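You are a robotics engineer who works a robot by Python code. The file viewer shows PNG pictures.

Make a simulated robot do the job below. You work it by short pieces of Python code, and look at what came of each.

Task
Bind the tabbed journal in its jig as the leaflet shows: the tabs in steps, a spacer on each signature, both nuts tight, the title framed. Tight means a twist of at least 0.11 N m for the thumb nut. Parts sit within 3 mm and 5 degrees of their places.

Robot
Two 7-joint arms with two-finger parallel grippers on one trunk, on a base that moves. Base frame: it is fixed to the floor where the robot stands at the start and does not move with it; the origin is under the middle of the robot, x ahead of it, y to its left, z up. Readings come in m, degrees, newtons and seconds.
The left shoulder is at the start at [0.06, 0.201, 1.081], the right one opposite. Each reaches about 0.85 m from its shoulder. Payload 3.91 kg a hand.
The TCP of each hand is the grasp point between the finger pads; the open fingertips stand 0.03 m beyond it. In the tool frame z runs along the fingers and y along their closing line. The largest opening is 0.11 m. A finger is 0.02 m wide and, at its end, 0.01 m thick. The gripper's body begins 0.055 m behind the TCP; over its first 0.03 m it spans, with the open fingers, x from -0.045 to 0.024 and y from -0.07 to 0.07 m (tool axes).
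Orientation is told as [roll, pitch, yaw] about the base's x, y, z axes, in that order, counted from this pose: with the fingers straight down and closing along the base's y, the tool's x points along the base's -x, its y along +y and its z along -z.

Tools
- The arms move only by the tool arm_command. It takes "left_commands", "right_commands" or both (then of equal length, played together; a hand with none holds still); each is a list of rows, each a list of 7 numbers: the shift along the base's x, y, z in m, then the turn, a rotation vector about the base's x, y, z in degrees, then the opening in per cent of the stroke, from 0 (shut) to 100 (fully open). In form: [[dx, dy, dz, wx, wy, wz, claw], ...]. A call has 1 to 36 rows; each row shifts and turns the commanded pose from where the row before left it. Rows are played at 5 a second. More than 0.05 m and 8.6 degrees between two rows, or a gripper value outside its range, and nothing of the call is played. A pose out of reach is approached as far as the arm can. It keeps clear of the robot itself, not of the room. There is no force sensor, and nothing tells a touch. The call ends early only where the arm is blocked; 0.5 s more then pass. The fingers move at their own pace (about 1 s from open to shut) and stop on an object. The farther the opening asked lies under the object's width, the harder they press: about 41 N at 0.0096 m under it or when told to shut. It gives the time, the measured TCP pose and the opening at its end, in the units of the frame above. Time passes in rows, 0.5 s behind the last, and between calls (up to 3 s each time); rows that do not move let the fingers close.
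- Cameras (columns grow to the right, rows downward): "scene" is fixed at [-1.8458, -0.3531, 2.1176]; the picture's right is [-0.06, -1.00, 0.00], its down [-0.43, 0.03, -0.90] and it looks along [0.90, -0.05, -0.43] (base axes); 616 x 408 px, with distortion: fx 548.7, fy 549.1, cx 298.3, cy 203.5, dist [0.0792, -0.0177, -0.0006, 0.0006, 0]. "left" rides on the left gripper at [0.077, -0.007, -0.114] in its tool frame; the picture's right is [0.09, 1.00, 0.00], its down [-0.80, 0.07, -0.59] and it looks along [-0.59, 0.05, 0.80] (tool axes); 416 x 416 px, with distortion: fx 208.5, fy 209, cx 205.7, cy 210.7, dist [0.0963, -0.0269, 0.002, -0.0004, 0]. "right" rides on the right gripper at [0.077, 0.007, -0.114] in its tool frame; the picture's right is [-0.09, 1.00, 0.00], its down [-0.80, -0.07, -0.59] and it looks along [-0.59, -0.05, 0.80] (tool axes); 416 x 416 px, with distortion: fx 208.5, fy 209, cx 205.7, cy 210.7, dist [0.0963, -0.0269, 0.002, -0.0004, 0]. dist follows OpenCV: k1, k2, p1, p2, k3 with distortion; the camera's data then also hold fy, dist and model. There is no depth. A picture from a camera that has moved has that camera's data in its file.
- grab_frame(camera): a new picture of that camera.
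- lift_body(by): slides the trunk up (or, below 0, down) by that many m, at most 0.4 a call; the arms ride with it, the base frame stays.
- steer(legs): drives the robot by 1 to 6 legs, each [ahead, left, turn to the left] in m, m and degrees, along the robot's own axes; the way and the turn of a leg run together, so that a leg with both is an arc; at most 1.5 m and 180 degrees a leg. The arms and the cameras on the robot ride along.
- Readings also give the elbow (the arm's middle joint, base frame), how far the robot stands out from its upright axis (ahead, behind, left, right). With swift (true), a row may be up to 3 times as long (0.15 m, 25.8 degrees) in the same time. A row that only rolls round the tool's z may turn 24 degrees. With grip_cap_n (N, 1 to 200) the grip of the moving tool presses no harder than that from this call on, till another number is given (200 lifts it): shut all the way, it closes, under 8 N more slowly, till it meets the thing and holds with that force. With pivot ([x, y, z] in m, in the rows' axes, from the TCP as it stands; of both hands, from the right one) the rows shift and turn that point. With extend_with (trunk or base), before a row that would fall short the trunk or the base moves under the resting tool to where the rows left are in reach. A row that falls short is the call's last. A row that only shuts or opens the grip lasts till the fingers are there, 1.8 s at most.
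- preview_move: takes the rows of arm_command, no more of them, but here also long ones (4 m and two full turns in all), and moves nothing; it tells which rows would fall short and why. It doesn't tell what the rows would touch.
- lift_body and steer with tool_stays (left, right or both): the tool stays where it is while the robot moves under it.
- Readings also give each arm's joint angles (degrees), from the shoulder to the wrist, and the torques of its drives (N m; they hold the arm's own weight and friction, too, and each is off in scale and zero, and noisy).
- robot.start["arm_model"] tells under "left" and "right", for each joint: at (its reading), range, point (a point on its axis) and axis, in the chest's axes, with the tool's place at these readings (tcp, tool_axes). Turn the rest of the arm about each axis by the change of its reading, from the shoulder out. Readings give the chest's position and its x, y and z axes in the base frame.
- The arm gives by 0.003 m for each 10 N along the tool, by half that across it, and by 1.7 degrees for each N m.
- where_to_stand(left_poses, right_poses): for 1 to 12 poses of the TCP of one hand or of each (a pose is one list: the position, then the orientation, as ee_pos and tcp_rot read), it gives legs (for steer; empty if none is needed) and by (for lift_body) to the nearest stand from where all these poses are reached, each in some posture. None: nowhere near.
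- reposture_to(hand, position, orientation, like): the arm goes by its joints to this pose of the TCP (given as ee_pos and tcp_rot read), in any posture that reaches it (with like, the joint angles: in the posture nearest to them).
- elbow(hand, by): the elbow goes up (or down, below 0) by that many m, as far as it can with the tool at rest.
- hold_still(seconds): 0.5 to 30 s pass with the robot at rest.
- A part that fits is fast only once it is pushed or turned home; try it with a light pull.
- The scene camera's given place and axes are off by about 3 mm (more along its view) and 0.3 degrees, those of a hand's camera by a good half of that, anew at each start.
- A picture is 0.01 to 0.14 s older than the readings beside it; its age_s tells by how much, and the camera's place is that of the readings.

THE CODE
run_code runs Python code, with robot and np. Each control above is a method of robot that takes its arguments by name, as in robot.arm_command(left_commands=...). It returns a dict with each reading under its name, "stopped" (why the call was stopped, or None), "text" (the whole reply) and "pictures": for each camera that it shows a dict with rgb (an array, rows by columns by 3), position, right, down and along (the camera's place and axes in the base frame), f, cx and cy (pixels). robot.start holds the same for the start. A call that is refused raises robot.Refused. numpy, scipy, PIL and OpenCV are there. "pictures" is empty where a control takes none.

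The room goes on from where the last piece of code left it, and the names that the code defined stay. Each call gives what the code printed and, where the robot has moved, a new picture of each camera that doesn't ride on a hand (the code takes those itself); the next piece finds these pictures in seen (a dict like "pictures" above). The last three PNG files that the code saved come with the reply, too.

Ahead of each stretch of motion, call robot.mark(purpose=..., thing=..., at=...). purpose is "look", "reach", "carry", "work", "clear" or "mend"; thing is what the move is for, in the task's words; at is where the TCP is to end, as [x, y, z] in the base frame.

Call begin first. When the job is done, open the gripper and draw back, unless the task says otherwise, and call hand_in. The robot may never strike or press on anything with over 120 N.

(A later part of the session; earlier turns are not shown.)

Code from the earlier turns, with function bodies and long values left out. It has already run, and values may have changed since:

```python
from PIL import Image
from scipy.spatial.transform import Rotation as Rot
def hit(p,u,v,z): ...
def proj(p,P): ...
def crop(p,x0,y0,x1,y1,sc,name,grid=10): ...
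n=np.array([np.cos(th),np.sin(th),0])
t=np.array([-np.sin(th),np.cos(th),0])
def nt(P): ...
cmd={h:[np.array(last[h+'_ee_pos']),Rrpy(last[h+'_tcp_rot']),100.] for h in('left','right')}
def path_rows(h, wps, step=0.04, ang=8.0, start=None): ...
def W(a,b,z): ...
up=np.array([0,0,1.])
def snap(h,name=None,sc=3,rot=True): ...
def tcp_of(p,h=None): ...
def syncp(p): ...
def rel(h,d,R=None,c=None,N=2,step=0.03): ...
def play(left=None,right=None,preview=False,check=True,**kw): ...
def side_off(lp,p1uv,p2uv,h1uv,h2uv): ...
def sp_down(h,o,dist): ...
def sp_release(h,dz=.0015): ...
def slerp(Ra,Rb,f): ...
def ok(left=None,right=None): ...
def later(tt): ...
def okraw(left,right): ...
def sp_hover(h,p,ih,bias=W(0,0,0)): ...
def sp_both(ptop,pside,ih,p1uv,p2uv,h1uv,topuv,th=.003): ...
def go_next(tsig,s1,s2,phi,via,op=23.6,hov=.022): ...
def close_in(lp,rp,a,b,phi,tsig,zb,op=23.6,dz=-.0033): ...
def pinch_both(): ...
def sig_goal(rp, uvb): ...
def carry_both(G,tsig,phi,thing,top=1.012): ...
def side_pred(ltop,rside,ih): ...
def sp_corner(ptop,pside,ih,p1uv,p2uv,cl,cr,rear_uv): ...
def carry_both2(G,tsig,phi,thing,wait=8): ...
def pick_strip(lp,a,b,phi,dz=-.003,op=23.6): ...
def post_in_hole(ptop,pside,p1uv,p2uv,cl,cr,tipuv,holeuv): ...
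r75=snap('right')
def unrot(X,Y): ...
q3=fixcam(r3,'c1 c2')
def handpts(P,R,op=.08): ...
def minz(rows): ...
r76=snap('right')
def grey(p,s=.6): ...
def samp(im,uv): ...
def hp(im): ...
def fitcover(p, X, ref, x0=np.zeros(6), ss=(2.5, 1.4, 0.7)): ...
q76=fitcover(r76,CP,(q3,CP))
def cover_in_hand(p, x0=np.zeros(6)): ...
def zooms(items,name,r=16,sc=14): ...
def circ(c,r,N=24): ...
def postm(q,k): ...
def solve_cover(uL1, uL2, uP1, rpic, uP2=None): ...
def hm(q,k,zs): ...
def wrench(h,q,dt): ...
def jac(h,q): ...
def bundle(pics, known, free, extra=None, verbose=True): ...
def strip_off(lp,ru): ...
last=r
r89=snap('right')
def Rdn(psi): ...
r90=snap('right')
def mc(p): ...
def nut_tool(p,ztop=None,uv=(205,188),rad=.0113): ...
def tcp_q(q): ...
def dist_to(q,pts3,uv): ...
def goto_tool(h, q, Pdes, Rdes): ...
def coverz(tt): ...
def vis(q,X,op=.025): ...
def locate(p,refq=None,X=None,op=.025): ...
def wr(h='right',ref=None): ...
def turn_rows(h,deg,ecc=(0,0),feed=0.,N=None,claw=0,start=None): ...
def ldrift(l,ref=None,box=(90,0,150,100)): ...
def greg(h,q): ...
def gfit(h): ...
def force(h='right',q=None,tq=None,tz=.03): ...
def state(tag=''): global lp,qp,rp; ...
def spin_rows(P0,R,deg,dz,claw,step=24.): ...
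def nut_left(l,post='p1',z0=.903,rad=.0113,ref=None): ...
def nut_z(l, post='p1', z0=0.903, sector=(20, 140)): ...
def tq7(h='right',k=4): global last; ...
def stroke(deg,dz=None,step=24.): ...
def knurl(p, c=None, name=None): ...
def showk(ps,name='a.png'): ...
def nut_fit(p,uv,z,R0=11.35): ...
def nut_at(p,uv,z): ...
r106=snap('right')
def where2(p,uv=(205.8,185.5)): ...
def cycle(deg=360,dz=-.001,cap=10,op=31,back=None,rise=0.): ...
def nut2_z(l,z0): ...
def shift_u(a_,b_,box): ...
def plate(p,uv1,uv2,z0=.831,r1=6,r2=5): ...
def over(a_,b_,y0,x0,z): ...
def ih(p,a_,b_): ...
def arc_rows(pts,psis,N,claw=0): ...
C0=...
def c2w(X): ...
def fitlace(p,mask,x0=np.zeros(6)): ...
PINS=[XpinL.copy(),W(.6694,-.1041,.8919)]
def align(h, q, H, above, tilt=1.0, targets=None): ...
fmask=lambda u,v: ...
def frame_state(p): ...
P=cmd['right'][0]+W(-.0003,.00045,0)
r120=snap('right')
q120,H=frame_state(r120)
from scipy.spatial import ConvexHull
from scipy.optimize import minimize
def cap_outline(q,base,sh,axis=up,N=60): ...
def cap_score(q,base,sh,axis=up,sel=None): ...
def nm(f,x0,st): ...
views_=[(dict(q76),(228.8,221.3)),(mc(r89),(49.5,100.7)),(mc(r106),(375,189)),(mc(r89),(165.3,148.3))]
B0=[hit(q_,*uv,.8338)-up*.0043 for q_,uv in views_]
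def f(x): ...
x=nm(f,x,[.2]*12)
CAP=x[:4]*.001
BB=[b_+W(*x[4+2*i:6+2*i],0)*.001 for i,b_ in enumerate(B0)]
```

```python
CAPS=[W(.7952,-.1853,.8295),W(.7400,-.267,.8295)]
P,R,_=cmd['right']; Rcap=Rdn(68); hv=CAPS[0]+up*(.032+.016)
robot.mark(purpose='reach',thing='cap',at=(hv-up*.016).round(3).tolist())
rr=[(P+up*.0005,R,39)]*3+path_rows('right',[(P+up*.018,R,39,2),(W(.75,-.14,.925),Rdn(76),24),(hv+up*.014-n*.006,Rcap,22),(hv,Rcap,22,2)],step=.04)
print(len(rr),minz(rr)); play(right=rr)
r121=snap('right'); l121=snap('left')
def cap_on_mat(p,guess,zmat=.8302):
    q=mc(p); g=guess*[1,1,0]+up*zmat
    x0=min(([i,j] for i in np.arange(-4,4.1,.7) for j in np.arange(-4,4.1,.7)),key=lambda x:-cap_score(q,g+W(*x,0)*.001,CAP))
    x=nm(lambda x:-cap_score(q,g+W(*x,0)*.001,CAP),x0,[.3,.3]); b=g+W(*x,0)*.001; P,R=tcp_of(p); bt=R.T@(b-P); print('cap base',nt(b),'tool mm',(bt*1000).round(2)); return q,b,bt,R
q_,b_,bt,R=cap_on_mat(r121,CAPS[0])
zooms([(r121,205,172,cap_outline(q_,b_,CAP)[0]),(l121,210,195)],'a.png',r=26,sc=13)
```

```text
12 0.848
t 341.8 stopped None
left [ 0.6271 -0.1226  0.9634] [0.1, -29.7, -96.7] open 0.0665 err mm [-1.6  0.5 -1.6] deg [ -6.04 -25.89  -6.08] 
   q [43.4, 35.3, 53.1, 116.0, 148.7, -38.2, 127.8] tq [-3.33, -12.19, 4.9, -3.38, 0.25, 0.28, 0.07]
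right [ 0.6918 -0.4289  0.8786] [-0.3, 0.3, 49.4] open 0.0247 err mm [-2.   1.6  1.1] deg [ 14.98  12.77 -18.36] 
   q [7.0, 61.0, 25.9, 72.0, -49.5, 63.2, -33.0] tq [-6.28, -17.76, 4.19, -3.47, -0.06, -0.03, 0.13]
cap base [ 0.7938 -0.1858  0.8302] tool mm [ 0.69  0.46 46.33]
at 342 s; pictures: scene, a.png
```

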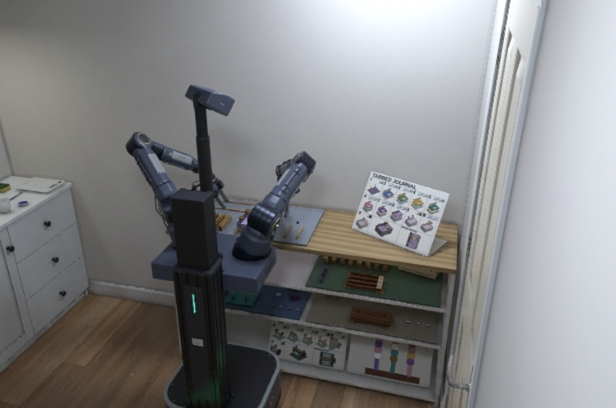

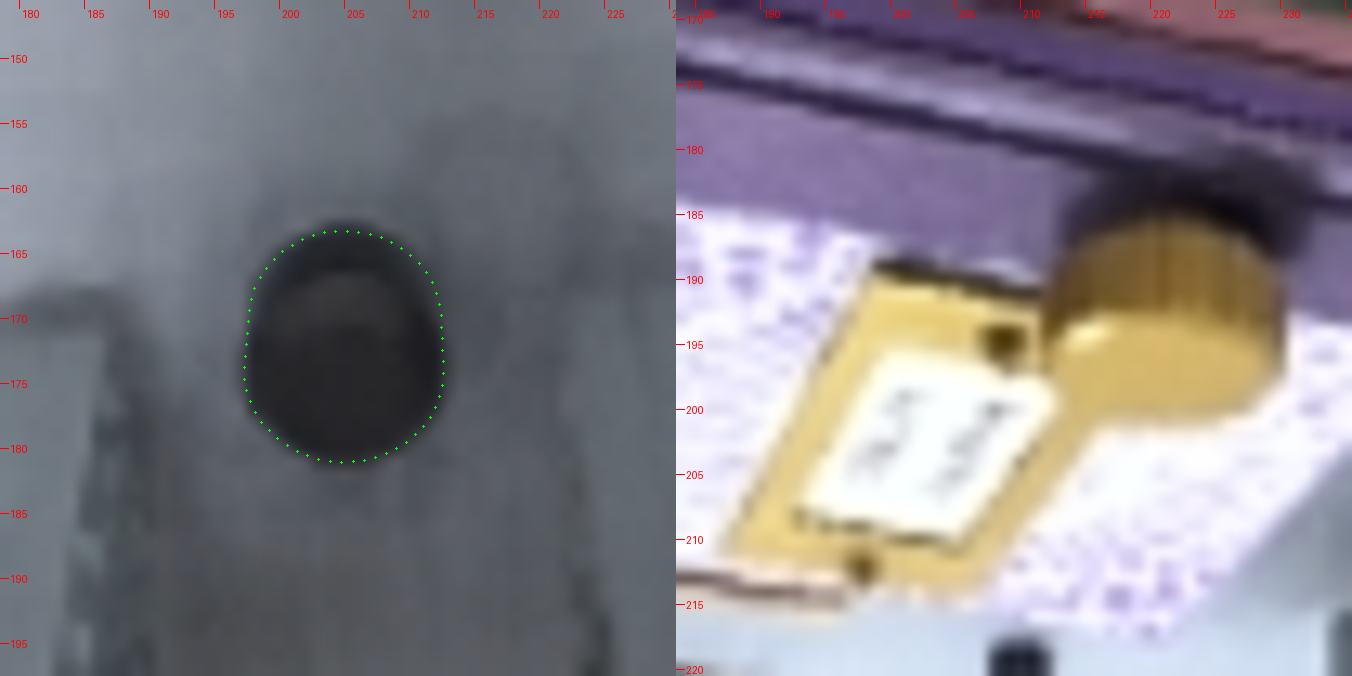

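```python
q_,b_,bt,R=cap_on_mat(r121,CAPS[0],.8296)
Pc=cmd['right'][0]+R@(bt-np.array([.0004,.0006,.031])); Rc_=cmd['right'][1]
play(right=path_rows('right',[(Pc+up*.006,None,20,2),(Pc,None,20,2)])+[(Pc,Rc_,0)],grip_cap_n=30); force()
r122=snap('right'); l122=snap('left'); q_,b_,bt,R=cap_on_mat(r122,b_,.8296)
zooms([(r122,205,180,cap_outline(q_,b_,CAP)[0])],'a.png',r=22,sc=18)
```

```text
cap base [ 0.7939 -0.1855  0.8296] tool mm [ 0.4   0.45 46.93]
t 344.1 stopped None
left [ 0.627  -0.1225  0.9635] [0.1, -29.7, -96.7] open 0.0665 err mm [-1.7  0.6 -1.5] deg [ -6.04 -25.89  -6.08] 
   q [43.4, 35.3, 53.1, 116.0, 148.7, -38.2, 127.8] tq [-3.15, -12.39, 5.04, -3.28, 0.25, 0.36, 0.06]
right [ 0.6924 -0.4292  0.8623] [-0.3, 0.1, 49.5] open 0.0122 err mm [-1.6  1.4  0.7] deg [ 15.13  12.68 -18.23] 
   q [7.4, 62.5, 25.2, 72.0, -50.1, 61.4, -32.9] tq [-6.51, -16.71, 3.94, -3.53, -0.06, -0.04, 0.12]
F [-0.5 -0.3  1.1] M [ 0.09 -0.04  0.02] dt [-0.08  0.61 -0.22 -0.02 -0.05 -0.05  0.02]
cap base [ 0.7933 -0.1842  0.8296] tool mm [-0.14  0.17 31.66]
at 344 s; pictures: scene, a.png
```

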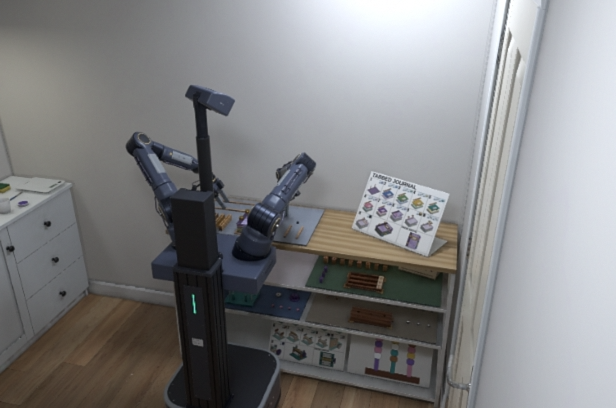

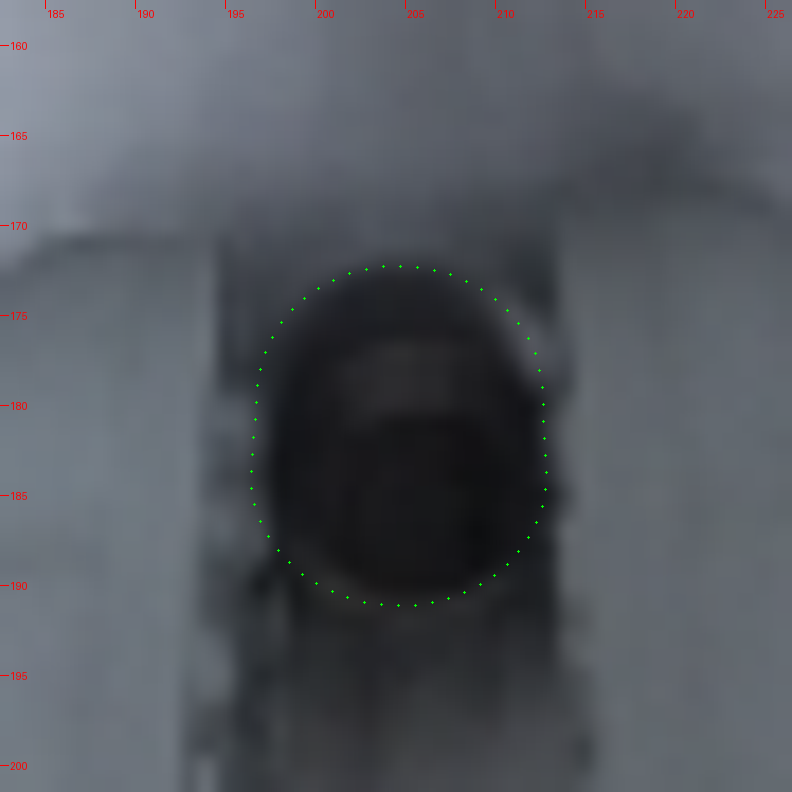

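```python
capT=np.array([.00005,.00045,.0313]); syncp(r122); P=cmd['right'][0]
PINS=[W(.6698,-.0441,.8903),W(.6699,-.1038,.8919)]
Rcap=Rot.from_rotvec(n*np.radians(-1.)).as_matrix()@Rdn(68)
hv=PINS[0]+up*.015-Rcap@capT
robot.mark(purpose='carry',thing='cap',at=(hv-up*.02).round(3).tolist())
rr=path_rows('right',[(P+up*.02,None,0,2),(W(.765,-.15,.935),Rcap,0),(hv+W(.006,-.012,.006),Rcap,0),(hv,Rcap,0,2)],step=.04)
play(right=rr)
r123=snap('right'); l123=snap('left')
crop(r123,120,80,320,245,5,'a.png',grid=20); crop(l123,170,170,250,240,12,'b.png',grid=10)
```

```text
t 346.5 stopped None
left [ 0.6271 -0.1222  0.9634] [0.1, -29.7, -96.7] open 0.0665 err mm [-1.6  0.9 -1.6] deg [ -6.04 -25.89  -6.08] 
   q [43.3, 35.4, 53.0, 115.9, 148.6, -38.2, 127.8] tq [-3.14, -12.7, 5.32, -3.14, 0.27, 0.35, 0.05]
right [ 0.6213 -0.2562  0.939 ] [-0.3, 1.3, 49.6] open 0.0122 err mm [0.4 0.1 2.4] deg [ 14.98  12.84 -18.48] 
   q [-10.1, 52.7, 28.1, 90.8, -46.6, 62.5, -7.5] tq [-5.05, -14.47, 4.12, -3.66, 0.02, 0.0, 0.06]
at 347 s; pictures: scene, a.png, b.png
```

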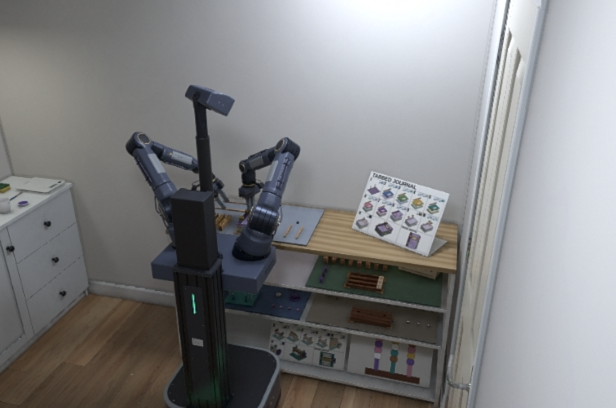

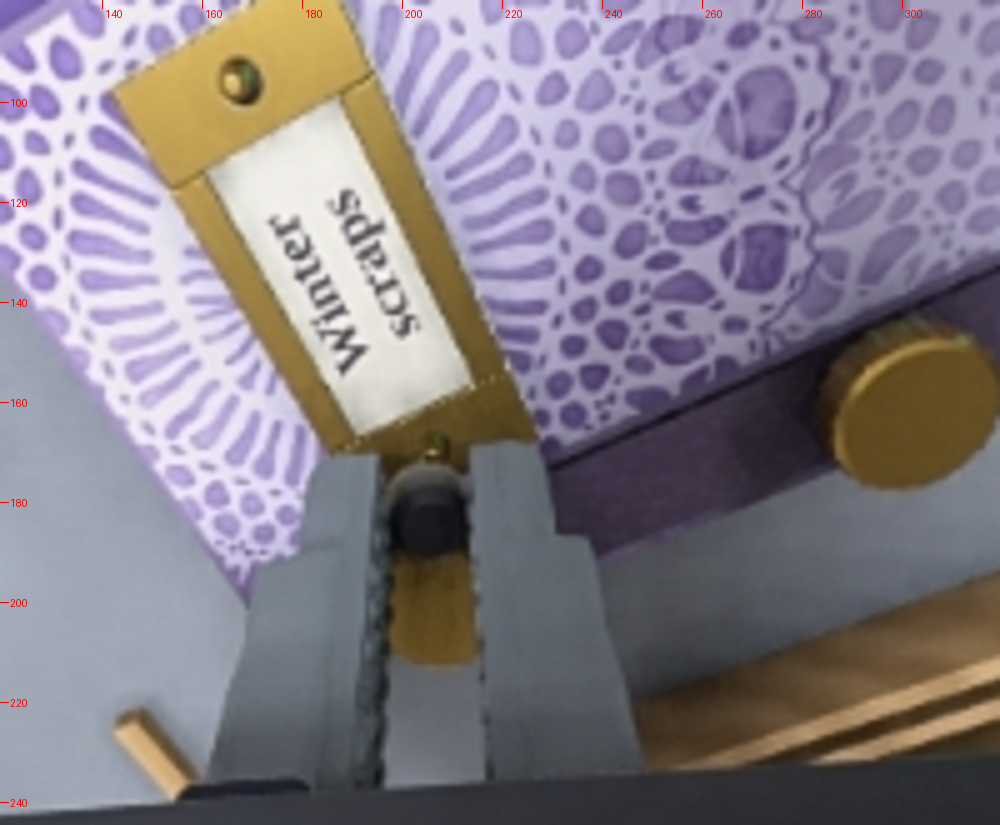

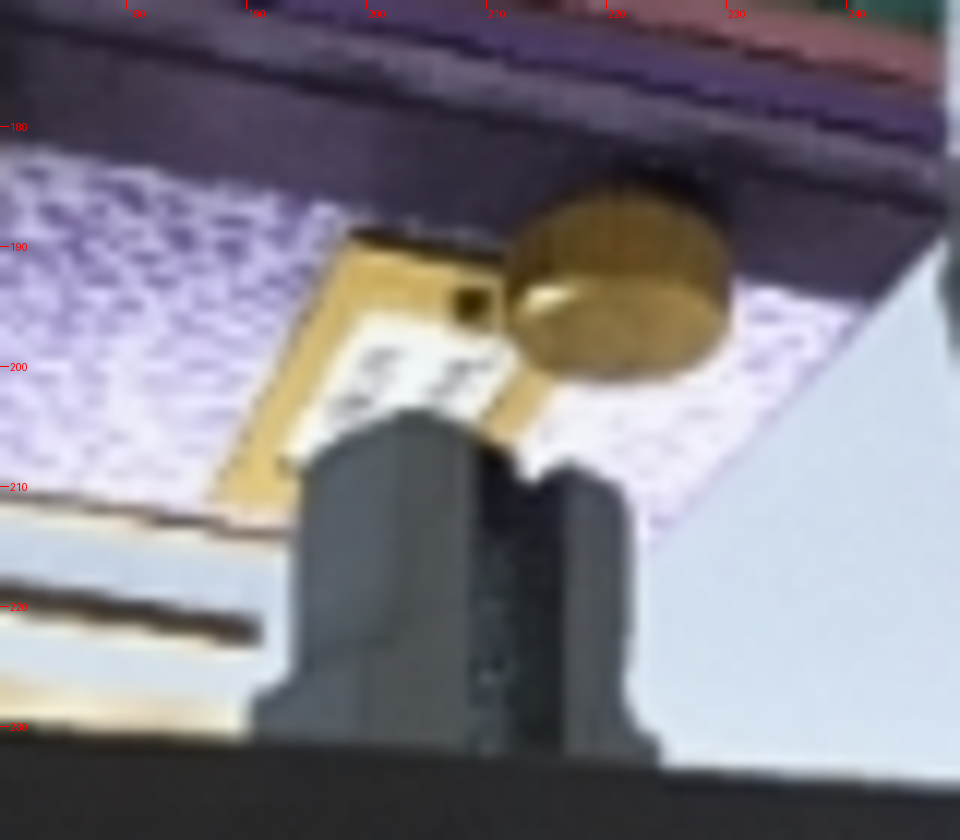

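```python
kf=~((np.abs(C0@n-.6695)<.021)&(C0@t>-.3255))
def fitlace2(p,op=.013):
    q0=mc(p); X=c2w(C0); uv=proj(q0,X); u,v=uv.T; w=op*680
    k=kf&(u>4)&(u<411)&(v>4)&(v<222)&~((np.abs(u-205)<w+22+(v-160)*.35)&(v>160))
    return fitcover(q0,X[k],(q3,C0[k]))
def cap_state(p,i):
    q=fitlace2(p); P,R=tcp_q(q); b=P+R@capT; print('cap base',nt(b),'axis',nt(R[:,2]),'pin-cap mm',(nt(PINS[i]-b)*1000).round(2),'pins px',proj(q,PINS).round(1)); return q,b,R
q123,b_,R=cap_state(r123,0)
zooms([(r123,206,177,cap_outline(q123,b_,CAP,-R[:,2])[0],proj(q123,circ(PINS[0],.0012,8))),(r123,167,95,proj(q123,circ(PINS[1],.0012,8)))],'a.png',r=18,sc=20)
```

```text
fit [ 1.2  -0.91 -0.89 -0.8  -1.46 -5.47] corr 0.935
cap base [ 0.671  -0.0436  0.9041] axis [-0.006  -0.0185 -0.9998] pin-cap mm [ -1.21  -0.48 -13.85] pins px [[206.2 170.8]
 [166.1  96.7]]
at 347 s; pictures: a.png
```

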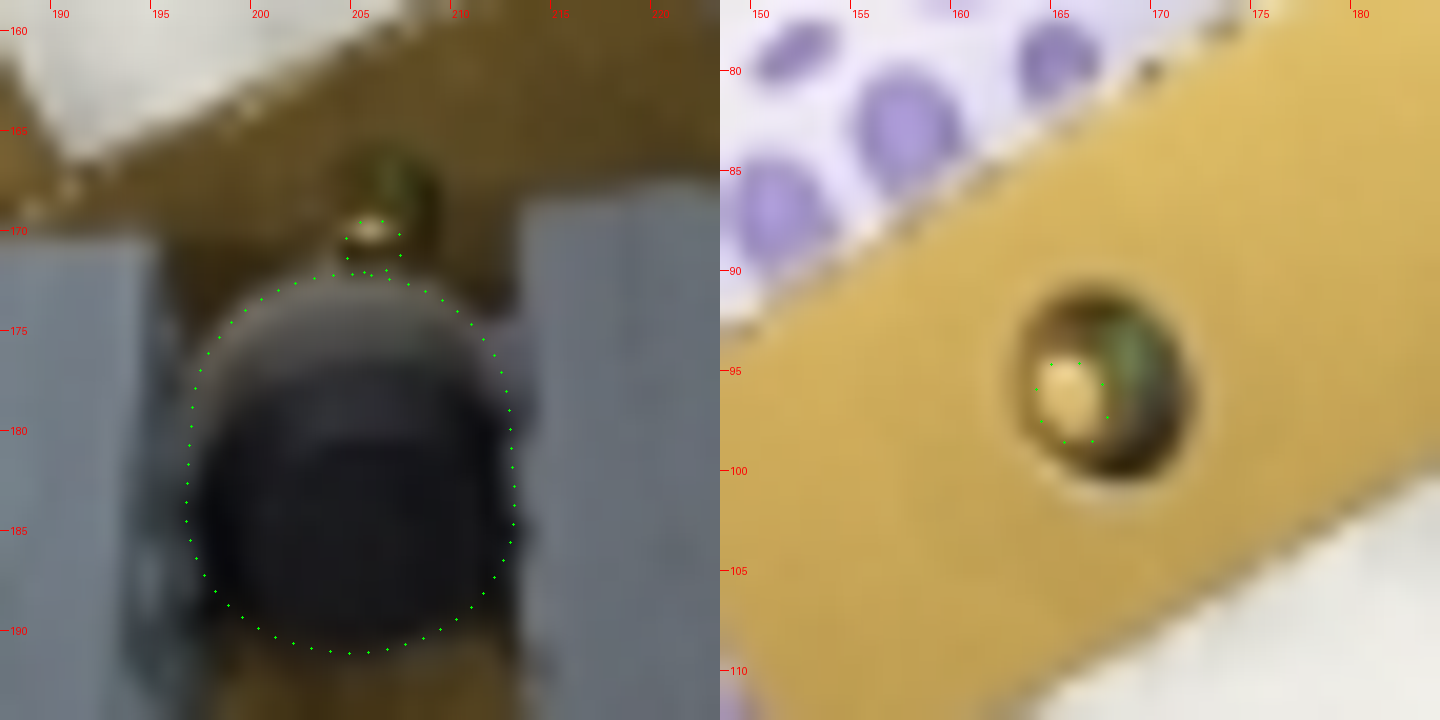

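```python
d=PINS[0]-b_+up*.0018; P=cmd['right'][0]+d
play(right=path_rows('right',[(P+up*.005,None,0,2),(P,None,0,2)])); force()
r124=snap('right'); q124,b_,R=cap_state(r124,0)
```

```text
t 347.6 stopped None
left [ 0.6271 -0.1222  0.9634] [0.1, -29.7, -96.7] open 0.0665 err mm [-1.6  0.9 -1.6] deg [ -6.04 -25.89  -6.08] 
   q [43.3, 35.4, 53.0, 116.0, 148.6, -38.2, 127.8] tq [-2.99, -12.5, 5.08, -3.71, 0.27, 0.34, 0.07]
right [ 0.6209 -0.2553  0.9246] [-0.3, 1.3, 49.6] open 0.0122 err mm [1.3 1.  0.1] deg [ 14.98  12.84 -18.48] 
   q [-10.1, 53.8, 27.3, 91.4, -47.4, 60.9, -6.9] tq [-5.17, -14.64, 4.05, -3.42, -0.05, -0.01, 0.11]
F [0.1 0.1 0.7] M [-0.02  0.09  0.  ] dt [ 0.14  0.07 -0.05  0.21 -0.05 -0.04  0.01]
fit [ 0.61  0.19 -2.02 -1.59 -0.63 -5.96] corr 0.927
cap base [ 0.6699 -0.0439  0.8918] axis [-0.0052 -0.018  -0.9998] pin-cap mm [-0.08 -0.23 -1.48] pins px [[205.  178.4]
 [161.7 101. ]]
at 348 s; pictures: scene
```

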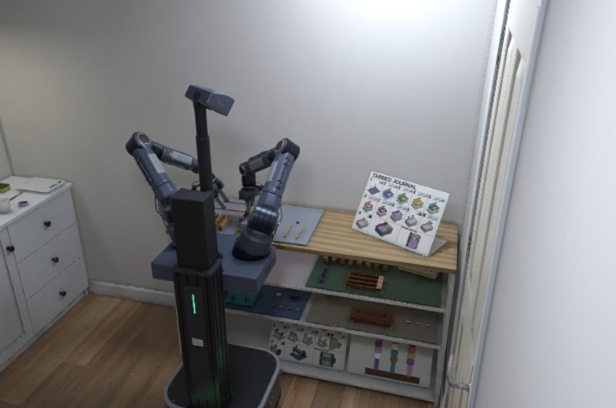

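```python
robot.mark(purpose='work',thing='cap',at=(cmd['right'][0]-up*.008).round(3).tolist())
play(right=rel('right',W(0,-.0001,-.007),N=4)); force()
r125=snap('right'); q125,b_,R=cap_state(r125,0)
zooms([(r125,205,180,cap_outline(q125,b_,CAP,-R[:,2])[0])],'a.png',r=22,sc=18)
```

```text
t 348.8 stopped None
left [ 0.6272 -0.1222  0.9633] [0.1, -29.7, -96.7] open 0.0665 err mm [-1.5  0.9 -1.7] deg [ -6.04 -25.89  -6.08] 
   q [43.3, 35.4, 53.0, 115.9, 148.6, -38.2, 127.8] tq [-3.34, -12.66, 5.21, -3.65, 0.33, 0.27, 0.11]
right [ 0.6205 -0.257   0.9183] [-0.3, 1.3, 49.6] open 0.0122 err mm [ 1.  -0.6  0.8] deg [ 14.98  12.84 -18.48] 
   q [-9.3, 54.7, 28.0, 91.7, -48.9, 60.6, -6.0] tq [-5.67, -14.36, 3.96, -3.49, 0.05, 0.07, 0.12]
F [-0.  -0.4  0.5] M [ 0.1  -0.04  0.03] dt [-0.33  0.41 -0.21  0.02  0.05  0.03  0.02]
fit [ 1.44 -0.17 -0.73 -0.65 -0.86 -7.45] corr 0.923
cap base [ 0.6701 -0.0436  0.885 ] axis [-0.0046 -0.019  -0.9998] pin-cap mm [-0.34 -0.52  5.28] pins px [[205.1 182. ]
 [160.1 102. ]]
at 349 s; pictures: scene, a.png
```

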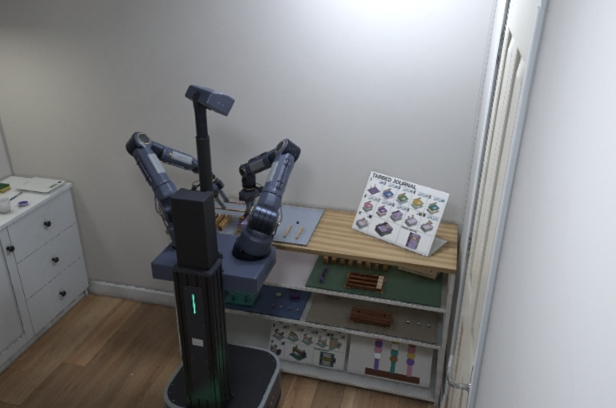

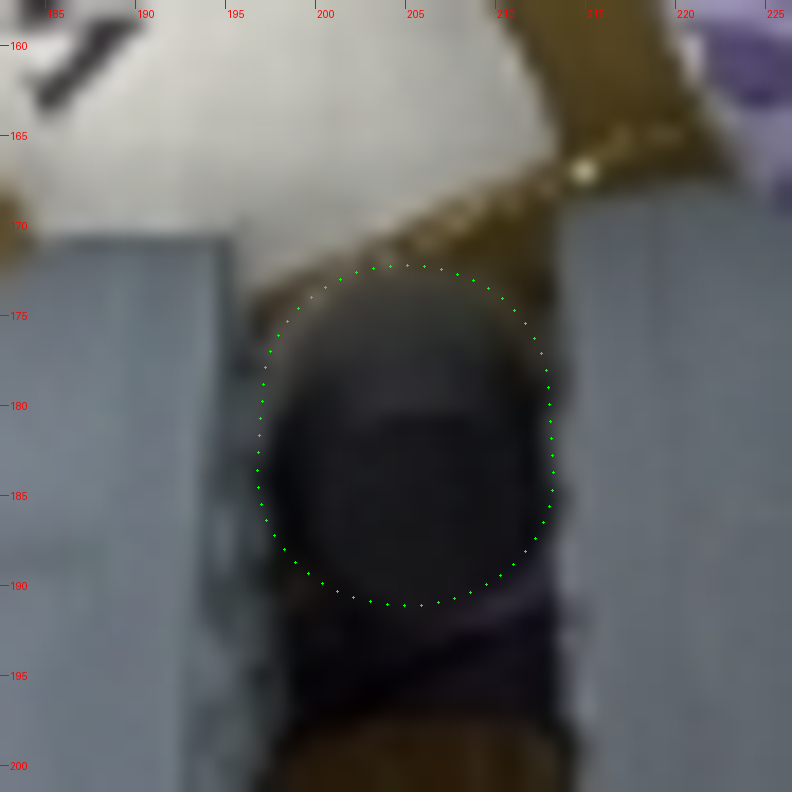

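```python
play(right=rel('right',-up*.004,N=3)); force()
r126=snap('right'); q126,b_,R=cap_state(r126,0)
zooms([(r126,205,180,cap_outline(q126,b_,CAP,-R[:,2])[0])],'a.png',r=22,sc=18)
```

```text
t 349.6 stopped None
left [ 0.6269 -0.1222  0.9634] [0.1, -29.7, -96.7] open 0.0665 err mm [-1.8  0.9 -1.6] deg [ -6.04 -25.89  -6.08] 
   q [43.3, 35.4, 53.0, 115.9, 148.6, -38.1, 127.8] tq [-3.27, -11.94, 4.74, -3.63, 0.3, 0.31, 0.01]
right [ 0.621  -0.2548  0.917 ] [-0.5, 1.2, 49.5] open 0.0121 err mm [1.5 1.6 3.5] deg [ 14.97  12.61 -18.56] 
   q [-9.4, 54.8, 27.9, 91.6, -48.9, 60.4, -6.0] tq [-3.66, -11.57, 2.3, -1.53, 0.1, 0.17, 0.13]
F [0.9 1.1 8.5] M [-0.13  0.06  0.03] dt [ 1.69  3.22 -1.87  1.99  0.1   0.14  0.03]
fit [ 0.43 -1.36 -0.71 -0.25 -0.38 -7.68] corr 0.924
cap base [ 0.6704 -0.0433  0.8847] axis [-0.0012 -0.017  -0.9999] pin-cap mm [-0.64 -0.83  5.61] pins px [[205.2 181.7]
 [160.  101.4]]
at 350 s; pictures: scene, a.png
```

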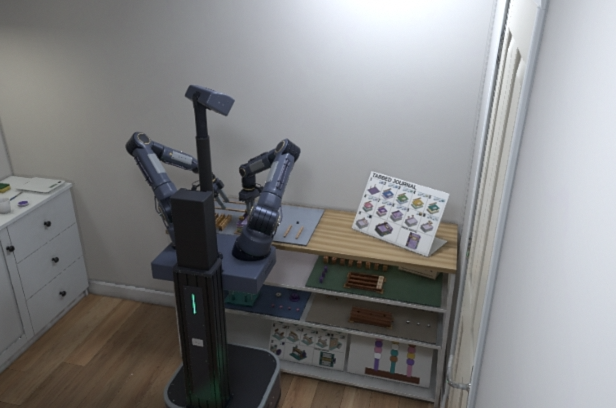

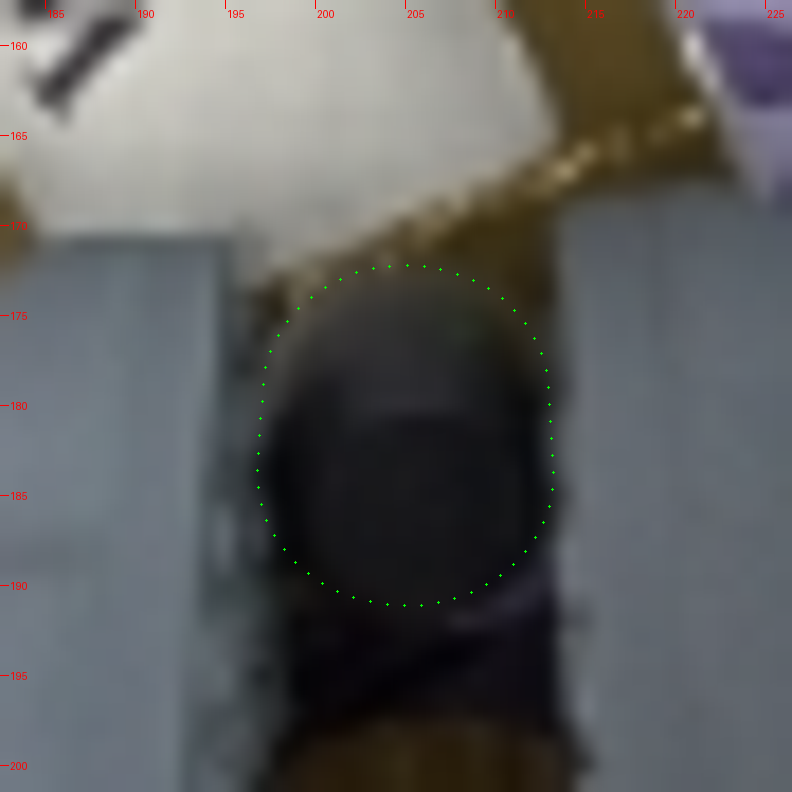

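```python
play(right=rel('right',up*.0056,N=3)); force()
r127=snap('right'); q127,b_,R=cap_state(r127,0)
zooms([(r127,205,180,cap_outline(q127,b_,CAP,-R[:,2])[0])],'a.png',r=22,sc=18)
```

```text
t 350.6 stopped None
left [ 0.6271 -0.1222  0.9635] [0.1, -29.7, -96.7] open 0.0665 err mm [-1.6  0.9 -1.5] deg [ -6.04 -25.89  -6.08] 
   q [43.4, 35.3, 53.1, 116.0, 148.6, -38.2, 127.8] tq [-3.04, -12.85, 5.09, -3.12, 0.26, 0.35, 0.06]
right [ 0.62  -0.257  0.919] [-0.3, 1.3, 49.5] open 0.0121 err mm [ 0.5 -0.6 -0.1] deg [ 14.99  12.83 -18.58] 
   q [-9.3, 54.5, 27.9, 91.7, -48.6, 60.7, -6.2] tq [-6.06, -14.8, 4.41, -4.14, 0.03, 0.11, 0.06]
F [-0.6 -0.7 -1.6] M [ 0.18 -0.18 -0.03] dt [-0.72 -0.04  0.25 -0.61  0.03  0.07 -0.04]
fit [  3.78  -1.21  -2.27  -7.14  -9.45 -15.12] corr 0.922
cap base [ 0.6705 -0.0433  0.8847] axis [-0.0166 -0.016  -0.9997] pin-cap mm [-0.65 -0.81  5.61] pins px [[205.4 181.7]
 [160.8 101. ]]
at 351 s; pictures: scene, a.png
```

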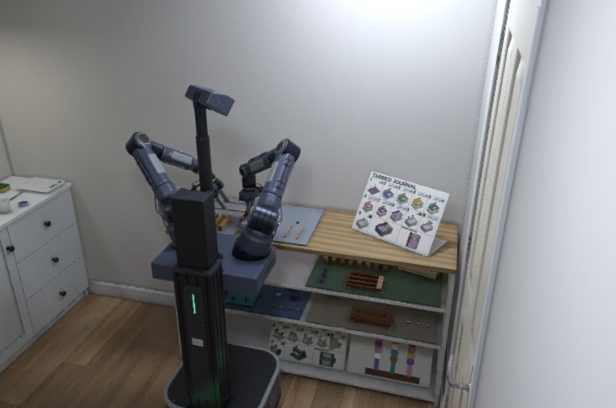

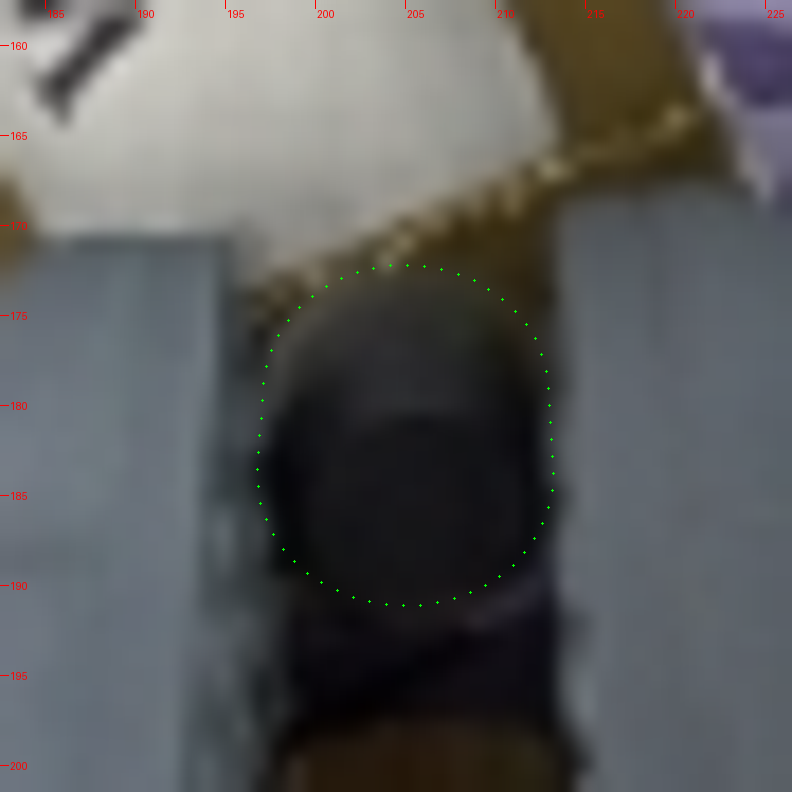

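```python
play(right=rel('right',up*.0012,N=1)); force()
r128=snap('right'); q128,b_,R=cap_state(r128,0)
zooms([(r128,205,180,cap_outline(q128,b_,CAP,-R[:,2])[0])],'a.png',r=22,sc=18)
```

```text
t 351.0 stopped None
left [ 0.6272 -0.1222  0.9634] [0.1, -29.7, -96.7] open 0.0665 err mm [-1.5  0.9 -1.6] deg [ -6.04 -25.89  -6.08] 
   q [43.4, 35.3, 53.1, 116.0, 148.6, -38.2, 127.8] tq [-3.05, -12.74, 5.23, -3.17, 0.32, 0.32, 0.06]
right [ 0.6206 -0.2548  0.9204] [-0.2, 1.4, 49.5] open 0.0121 err mm [1.1 1.6 0.1] deg [ 14.96  12.97 -18.61] 
   q [-9.4, 54.5, 28.0, 91.7, -48.5, 60.8, -6.2] tq [-6.28, -16.44, 4.98, -4.5, 0.05, 0.17, 0.06]
F [-0.1 -0.1 -5. ] M [ 0.09 -0.12 -0.03] dt [-0.95 -1.69  0.81 -0.97  0.04  0.13 -0.04]
fit [  4.84  -3.08  -3.06 -17.71 -15.19 -13.57] corr 0.921
cap base [ 0.6705 -0.0433  0.8845] axis [-0.0255 -0.0081 -0.9996] pin-cap mm [-0.67 -0.84  5.84] pins px [[205.5 181.8]
 [160.7 101.2]]
at 351 s; pictures: scene, a.png
```

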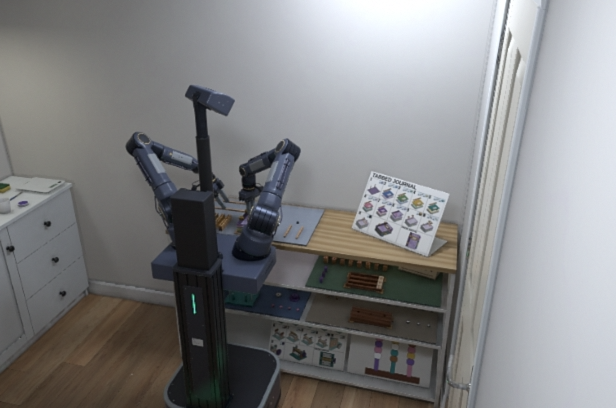

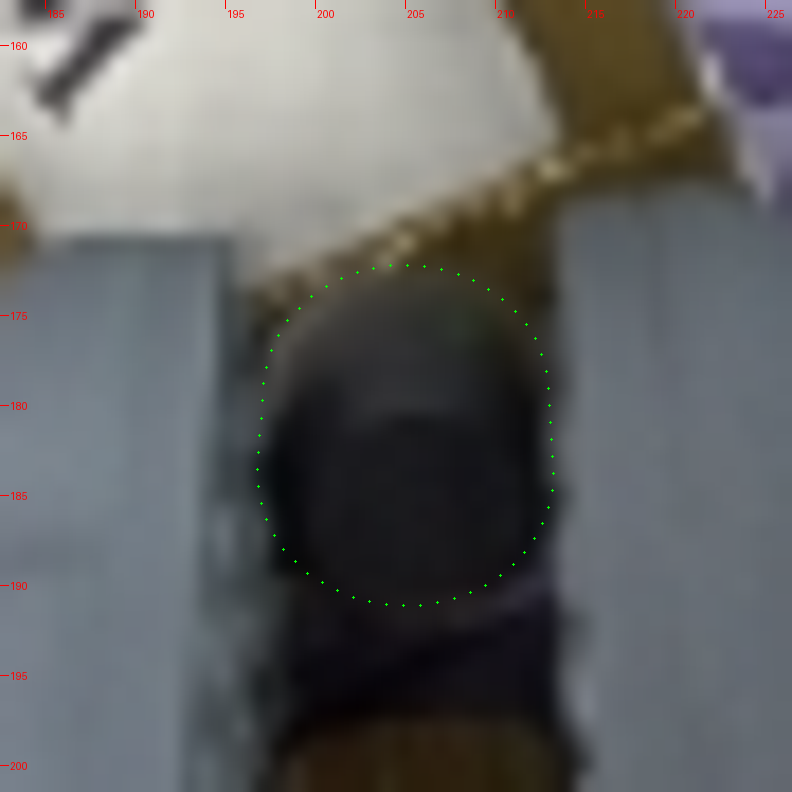

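```python
P,R,_=cmd['right']; P=P-up*.0028; Rcap0=Rdn(68); hv=CAPS[1]+up*(.032+.016)
robot.mark(purpose='reach',thing='cap',at=(hv-up*.016).round(3).tolist())
rr=[(P,R,0),(P,R,0),(P,R,21)]+path_rows('right',[(P+up*.022,R,21,2),(W(.715,-.19,.935),Rcap0,22),(hv+up*.014+t*.008,Rcap0,22),(hv,Rcap0,22,2)],step=.04,start=(P,R,21))
print(len(rr),minz(rr)); play(right=rr)
r129=snap('right'); l129=snap('left')
q_,b_,bt,R=cap_on_mat(r129,CAPS[1],.8296)
zooms([(r129,205,172,cap_outline(q_,b_,CAP)[0]),(l129,210,195)],'a.png',r=26,sc=13)
im=np.hstack([p['rgb'][110:220,115:265] for p in(l121,l129)]); Image.fromarray(im).resize((300*5,110*5),Image.BICUBIC).save('b.png')
```

```text
14 0.848
t 354.7 stopped None
left [ 0.6258 -0.1225  0.9621] [0.1, -29.7, -96.7] open 0.0665 err mm [-2.9  0.6 -2.9] deg [ -6.04 -25.89  -6.08] 
   q [43.4, 35.3, 53.1, 116.0, 148.7, -38.2, 127.8] tq [-3.25, -12.3, 4.79, -3.41, 0.27, 0.34, 0.06]
right [ 0.6156 -0.4921  0.8795] [0.4, 0.2, 49.5] open 0.0239 err mm [ 0.3 -1.9  2. ] deg [ 15.42  13.33 -18.27] 
   q [17.8, 50.5, 25.1, 87.2, -49.1, 56.7, -37.3] tq [-6.12, -16.14, 4.07, -3.3, -0.01, 0.04, 0.13]
cap base [ 0.7401 -0.2675  0.8296] tool mm [-0.15  0.69 48.75]
at 355 s; pictures: scene, a.png, b.png
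```

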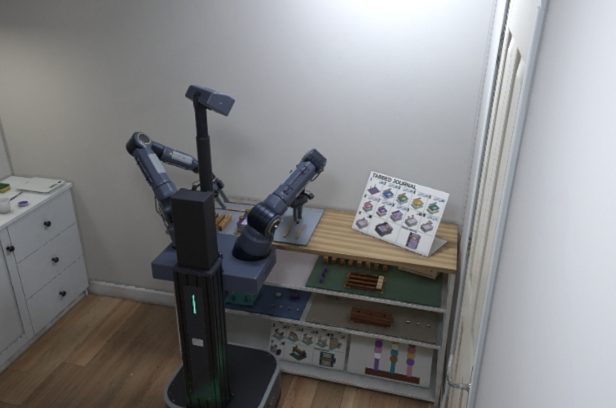

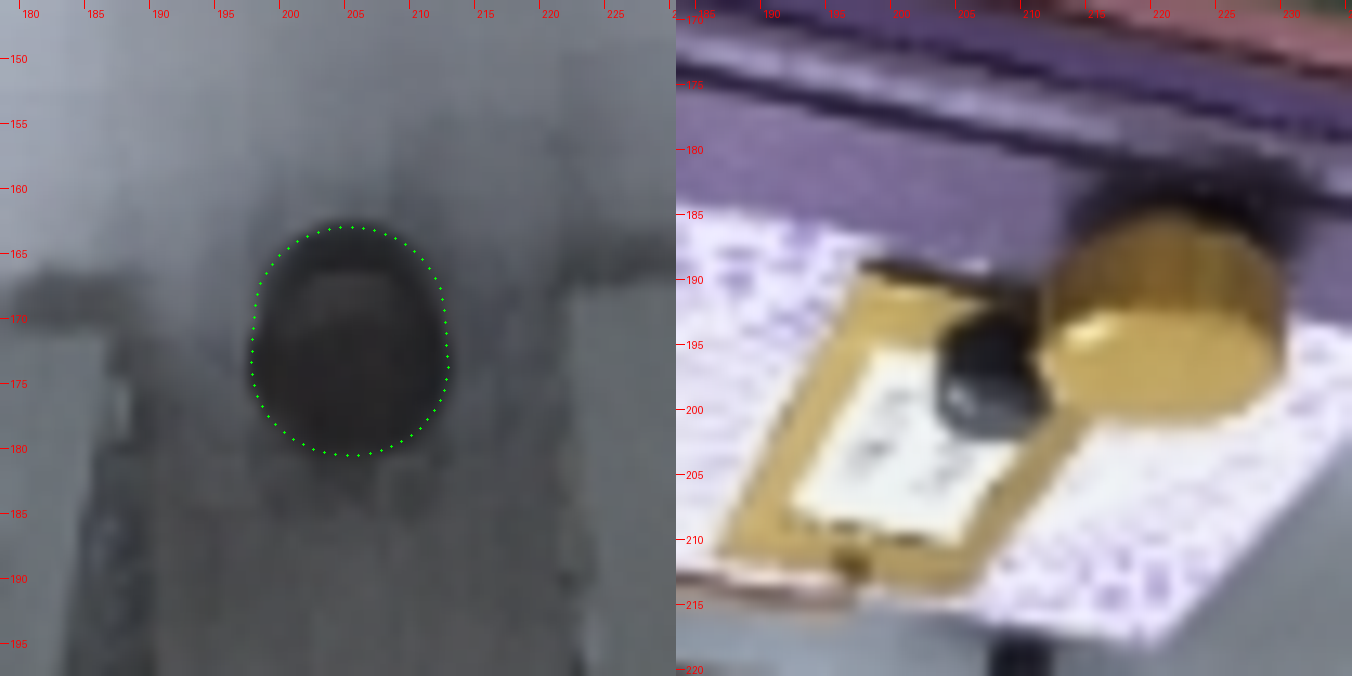

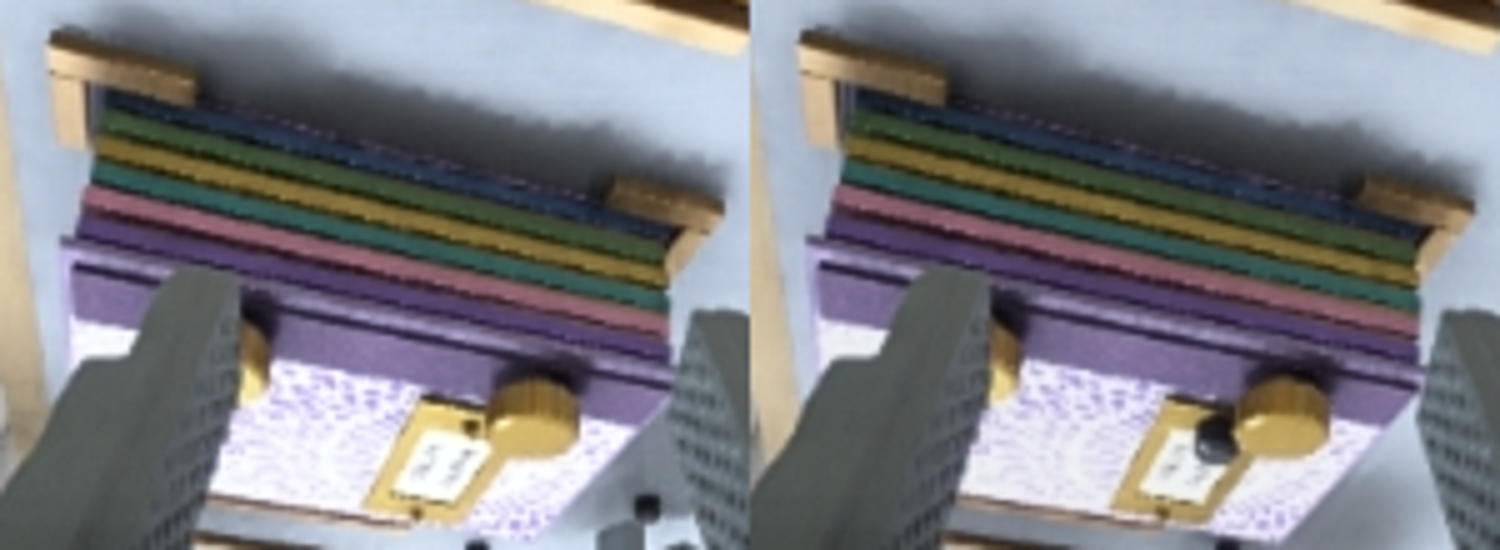

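```python
q_,b_,bt,R=cap_on_mat(r129,CAPS[1],.8302)
Pc=cmd['right'][0]+R@(bt-np.array([.0002,.0005,.0313])); Rc_=cmd['right'][1]
play(right=path_rows('right',[(Pc+up*.006,None,20,2),(Pc,None,20,2)])+[(Pc,Rc_,0)],grip_cap_n=30); force()
r130=snap('right'); q_,b_,bt,R=cap_on_mat(r130,b_,.8296)
assert .011<last['right_opening']<.0135 and abs(bt[0])<.002
btA=bt.copy(); syncp(r130); P=cmd['right'][0]
hv=PINS[1]+up*.0155-Rcap@capT+W(-.0018,0,0)
robot.mark(purpose='carry',thing='cap',at=(hv-up*.02).round(3).tolist())
rr=path_rows('right',[(P+up*.02,None,0,2),(W(.725,-.22,.93),Rcap,0),(hv+W(.005,-.014,.006),Rcap,0),(hv,Rcap,0,2)],step=.04)
play(right=rr)
r131=snap('right'); l131=snap('left')
q131,b_,R=cap_state(r131,1)
zooms([(r131,206,177,cap_outline(q131,b_,CAP,-R[:,2])[0],proj(q131,circ(PINS[1],.0012,8))),(l131,200,212)],'a.png',r=18,sc=20)
crop(r131,120,80,320,245,5,'b.png',grid=20)
```

```text
cap base [ 0.74   -0.2677  0.8302] tool mm [ 0.08  0.75 48.15]
t 357.5 stopped None
left [ 0.6258 -0.1225  0.9621] [0.1, -29.7, -96.7] open 0.0665 err mm [-2.9  0.6 -2.9] deg [ -6.04 -25.89  -6.08] 
   q [43.4, 35.3, 53.1, 116.0, 148.7, -38.2, 127.8] tq [-3.16, -12.56, 5.31, -3.45, 0.27, 0.33, 0.05]
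right [ 0.6152 -0.4893  0.8616] [0.3, 0.1, 49.6] open 0.0123 err mm [0.1 0.6 1. ] deg [ 15.44  13.21 -18.15] 
   q [17.8, 52.3, 23.9, 87.4, -50.2, 54.5, -36.6] tq [-6.09, -15.55, 3.88, -3.07, -0.04, -0.02, 0.11]
F [-0.2 -0.4  0.7] M [0.12 0.01 0.  ] dt [-0.4   0.3  -0.19  0.12 -0.04 -0.03  0.01]
cap base [ 0.7397 -0.2648  0.8296] tool mm [-0.83  1.34 31.42]
t 359.9 stopped None
left [ 0.6259 -0.1221  0.962 ] [0.1, -29.7, -96.7] open 0.0665 err mm [-2.8  1.  -3. ] deg [ -6.04 -25.89  -6.08] 
   q [43.3, 35.4, 53.0, 115.9, 148.6, -38.1, 127.8] tq [-3.03, -12.56, 5.14, -3.09, 0.24, 0.29, 0.07]
right [ 0.5994 -0.3115  0.9398] [-0.5, 1.1, 49.3] open 0.0123 err mm [-0.7  0.8  1.1] deg [ 15.08  12.53 -18.74] 
   q [-2.5, 46.8, 28.6, 97.5, -47.4, 60.3, -11.4] tq [-4.66, -14.18, 4.15, -3.77, 0.04, 0.02, 0.03]
fit [ 3.09 -0.84 -0.73 -0.71 -1.17 -8.67] corr 0.931
cap base [ 0.669  -0.1024  0.9067] axis [-0.0007 -0.018  -0.9998] pin-cap mm [  0.87  -1.39 -14.82] pins px [[230.9 219.6]
 [203.5 170.4]]
at 360 s; pictures: scene, a.png, b.png
```

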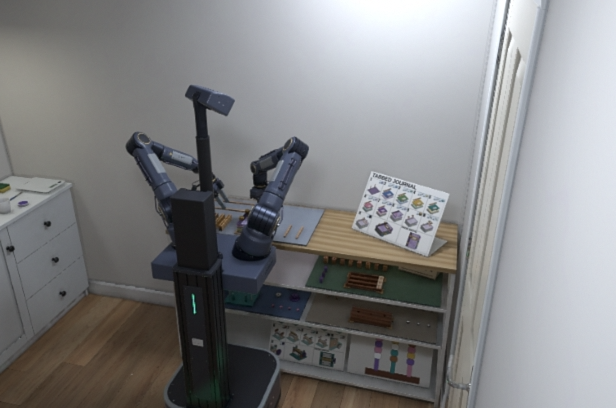

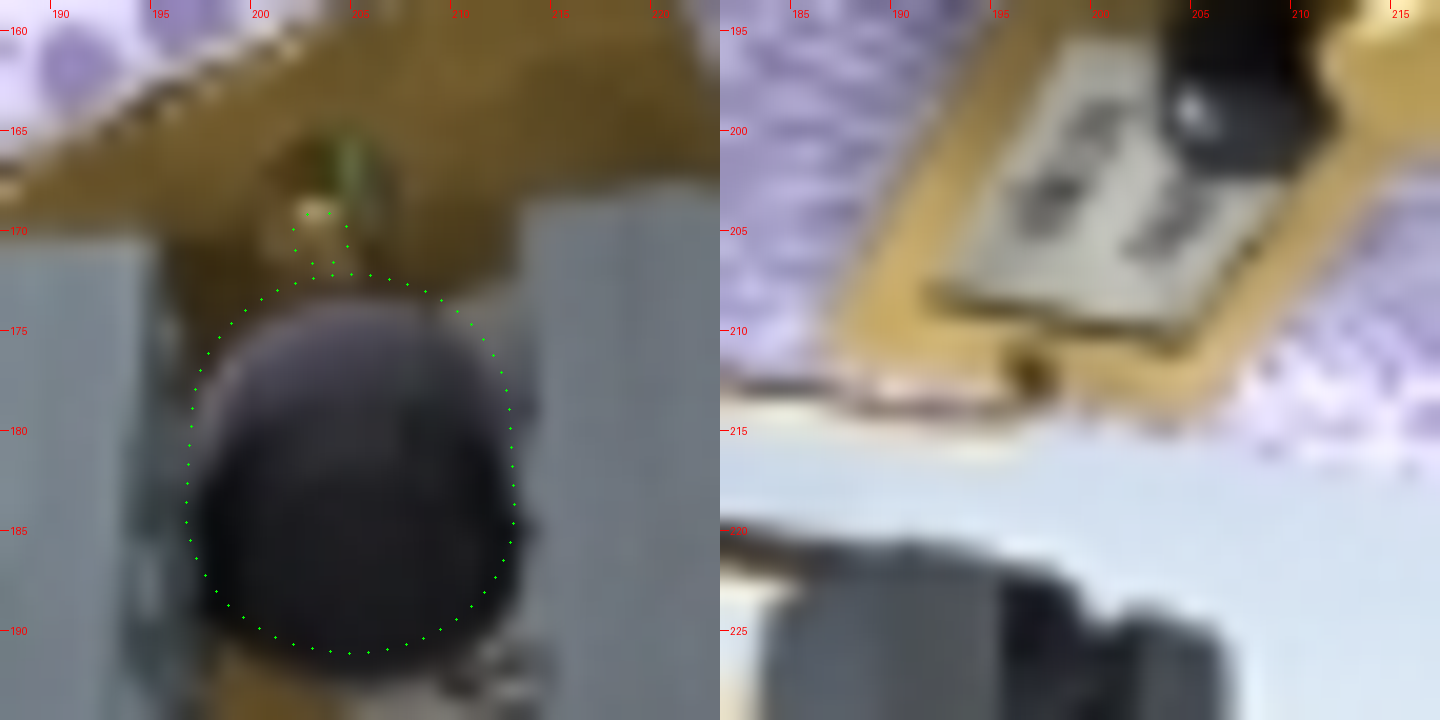

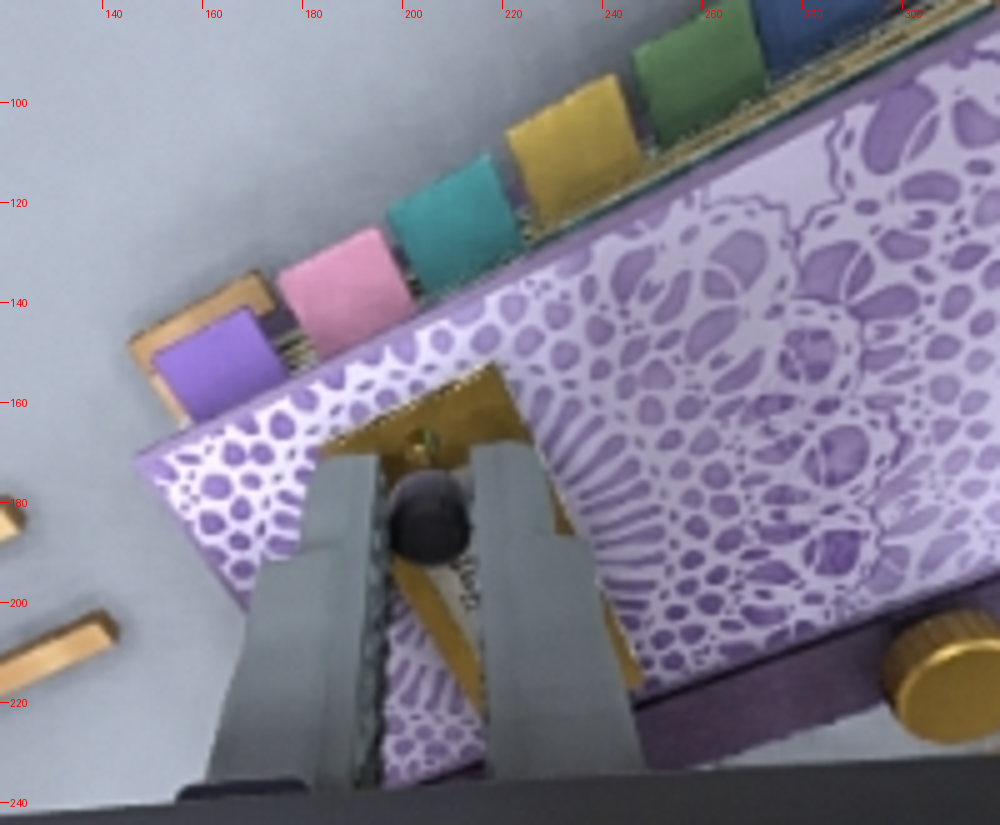

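```python
capT=np.array([-.0002,.0006,.0303]); q131,b_,R=cap_state(r131,1)
d=PINS[1]-b_+up*.0022; P=cmd['right'][0]+d
play(right=path_rows('right',[(P+up*.005,None,0,2),(P,None,0,2)])); force()
r132=snap('right'); q132,b_,R=cap_state(r132,1)
zooms([(r132,206,180,cap_outline(q132,b_,CAP,-R[:,2])[0])],'a.png',r=18,sc=20)
```

```text
fit [ 3.09 -0.84 -0.73 -0.71 -1.17 -8.67] corr 0.931
cap base [ 0.669  -0.1021  0.9077] axis [-0.0007 -0.018  -0.9998] pin-cap mm [  0.91  -1.7  -15.82] pins px [[230.9 219.6]
 [203.5 170.4]]
t 360.9 stopped None
left [ 0.6259 -0.1221  0.962 ] [0.1, -29.7, -96.7] open 0.0665 err mm [-2.8  1.  -3. ] deg [ -6.04 -25.89  -6.08] 
   q [43.3, 35.4, 53.0, 116.0, 148.6, -38.1, 127.8] tq [-3.3, -12.31, 4.92, -3.38, 0.24, 0.34, 0.07]
right [ 0.5996 -0.3132  0.9259] [-0.5, 1.1, 49.3] open 0.0123 err mm [-0.8  1.   0.8] deg [ 15.08  12.53 -18.74] 
   q [-2.3, 48.1, 27.6, 97.9, -48.5, 58.5, -11.0] tq [-5.37, -13.88, 3.96, -3.38, -0.03, 0.0, 0.12]
F [ 0.2 -0.2  0.3] M [0.05 0.08 0.01] dt [-0.22 -0.   -0.05  0.11 -0.03 -0.03  0.02]
fit [  2.89  -0.48  -1.4   -2.6    0.16 -10.07] corr 0.939
cap base [ 0.6701 -0.1044  0.8932] axis [-0.0016 -0.0166 -0.9999] pin-cap mm [-0.22  0.56 -1.32] pins px [[234.4 230.4]
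 [205.8 180.1]]
at 361 s; pictures: scene, a.png
```

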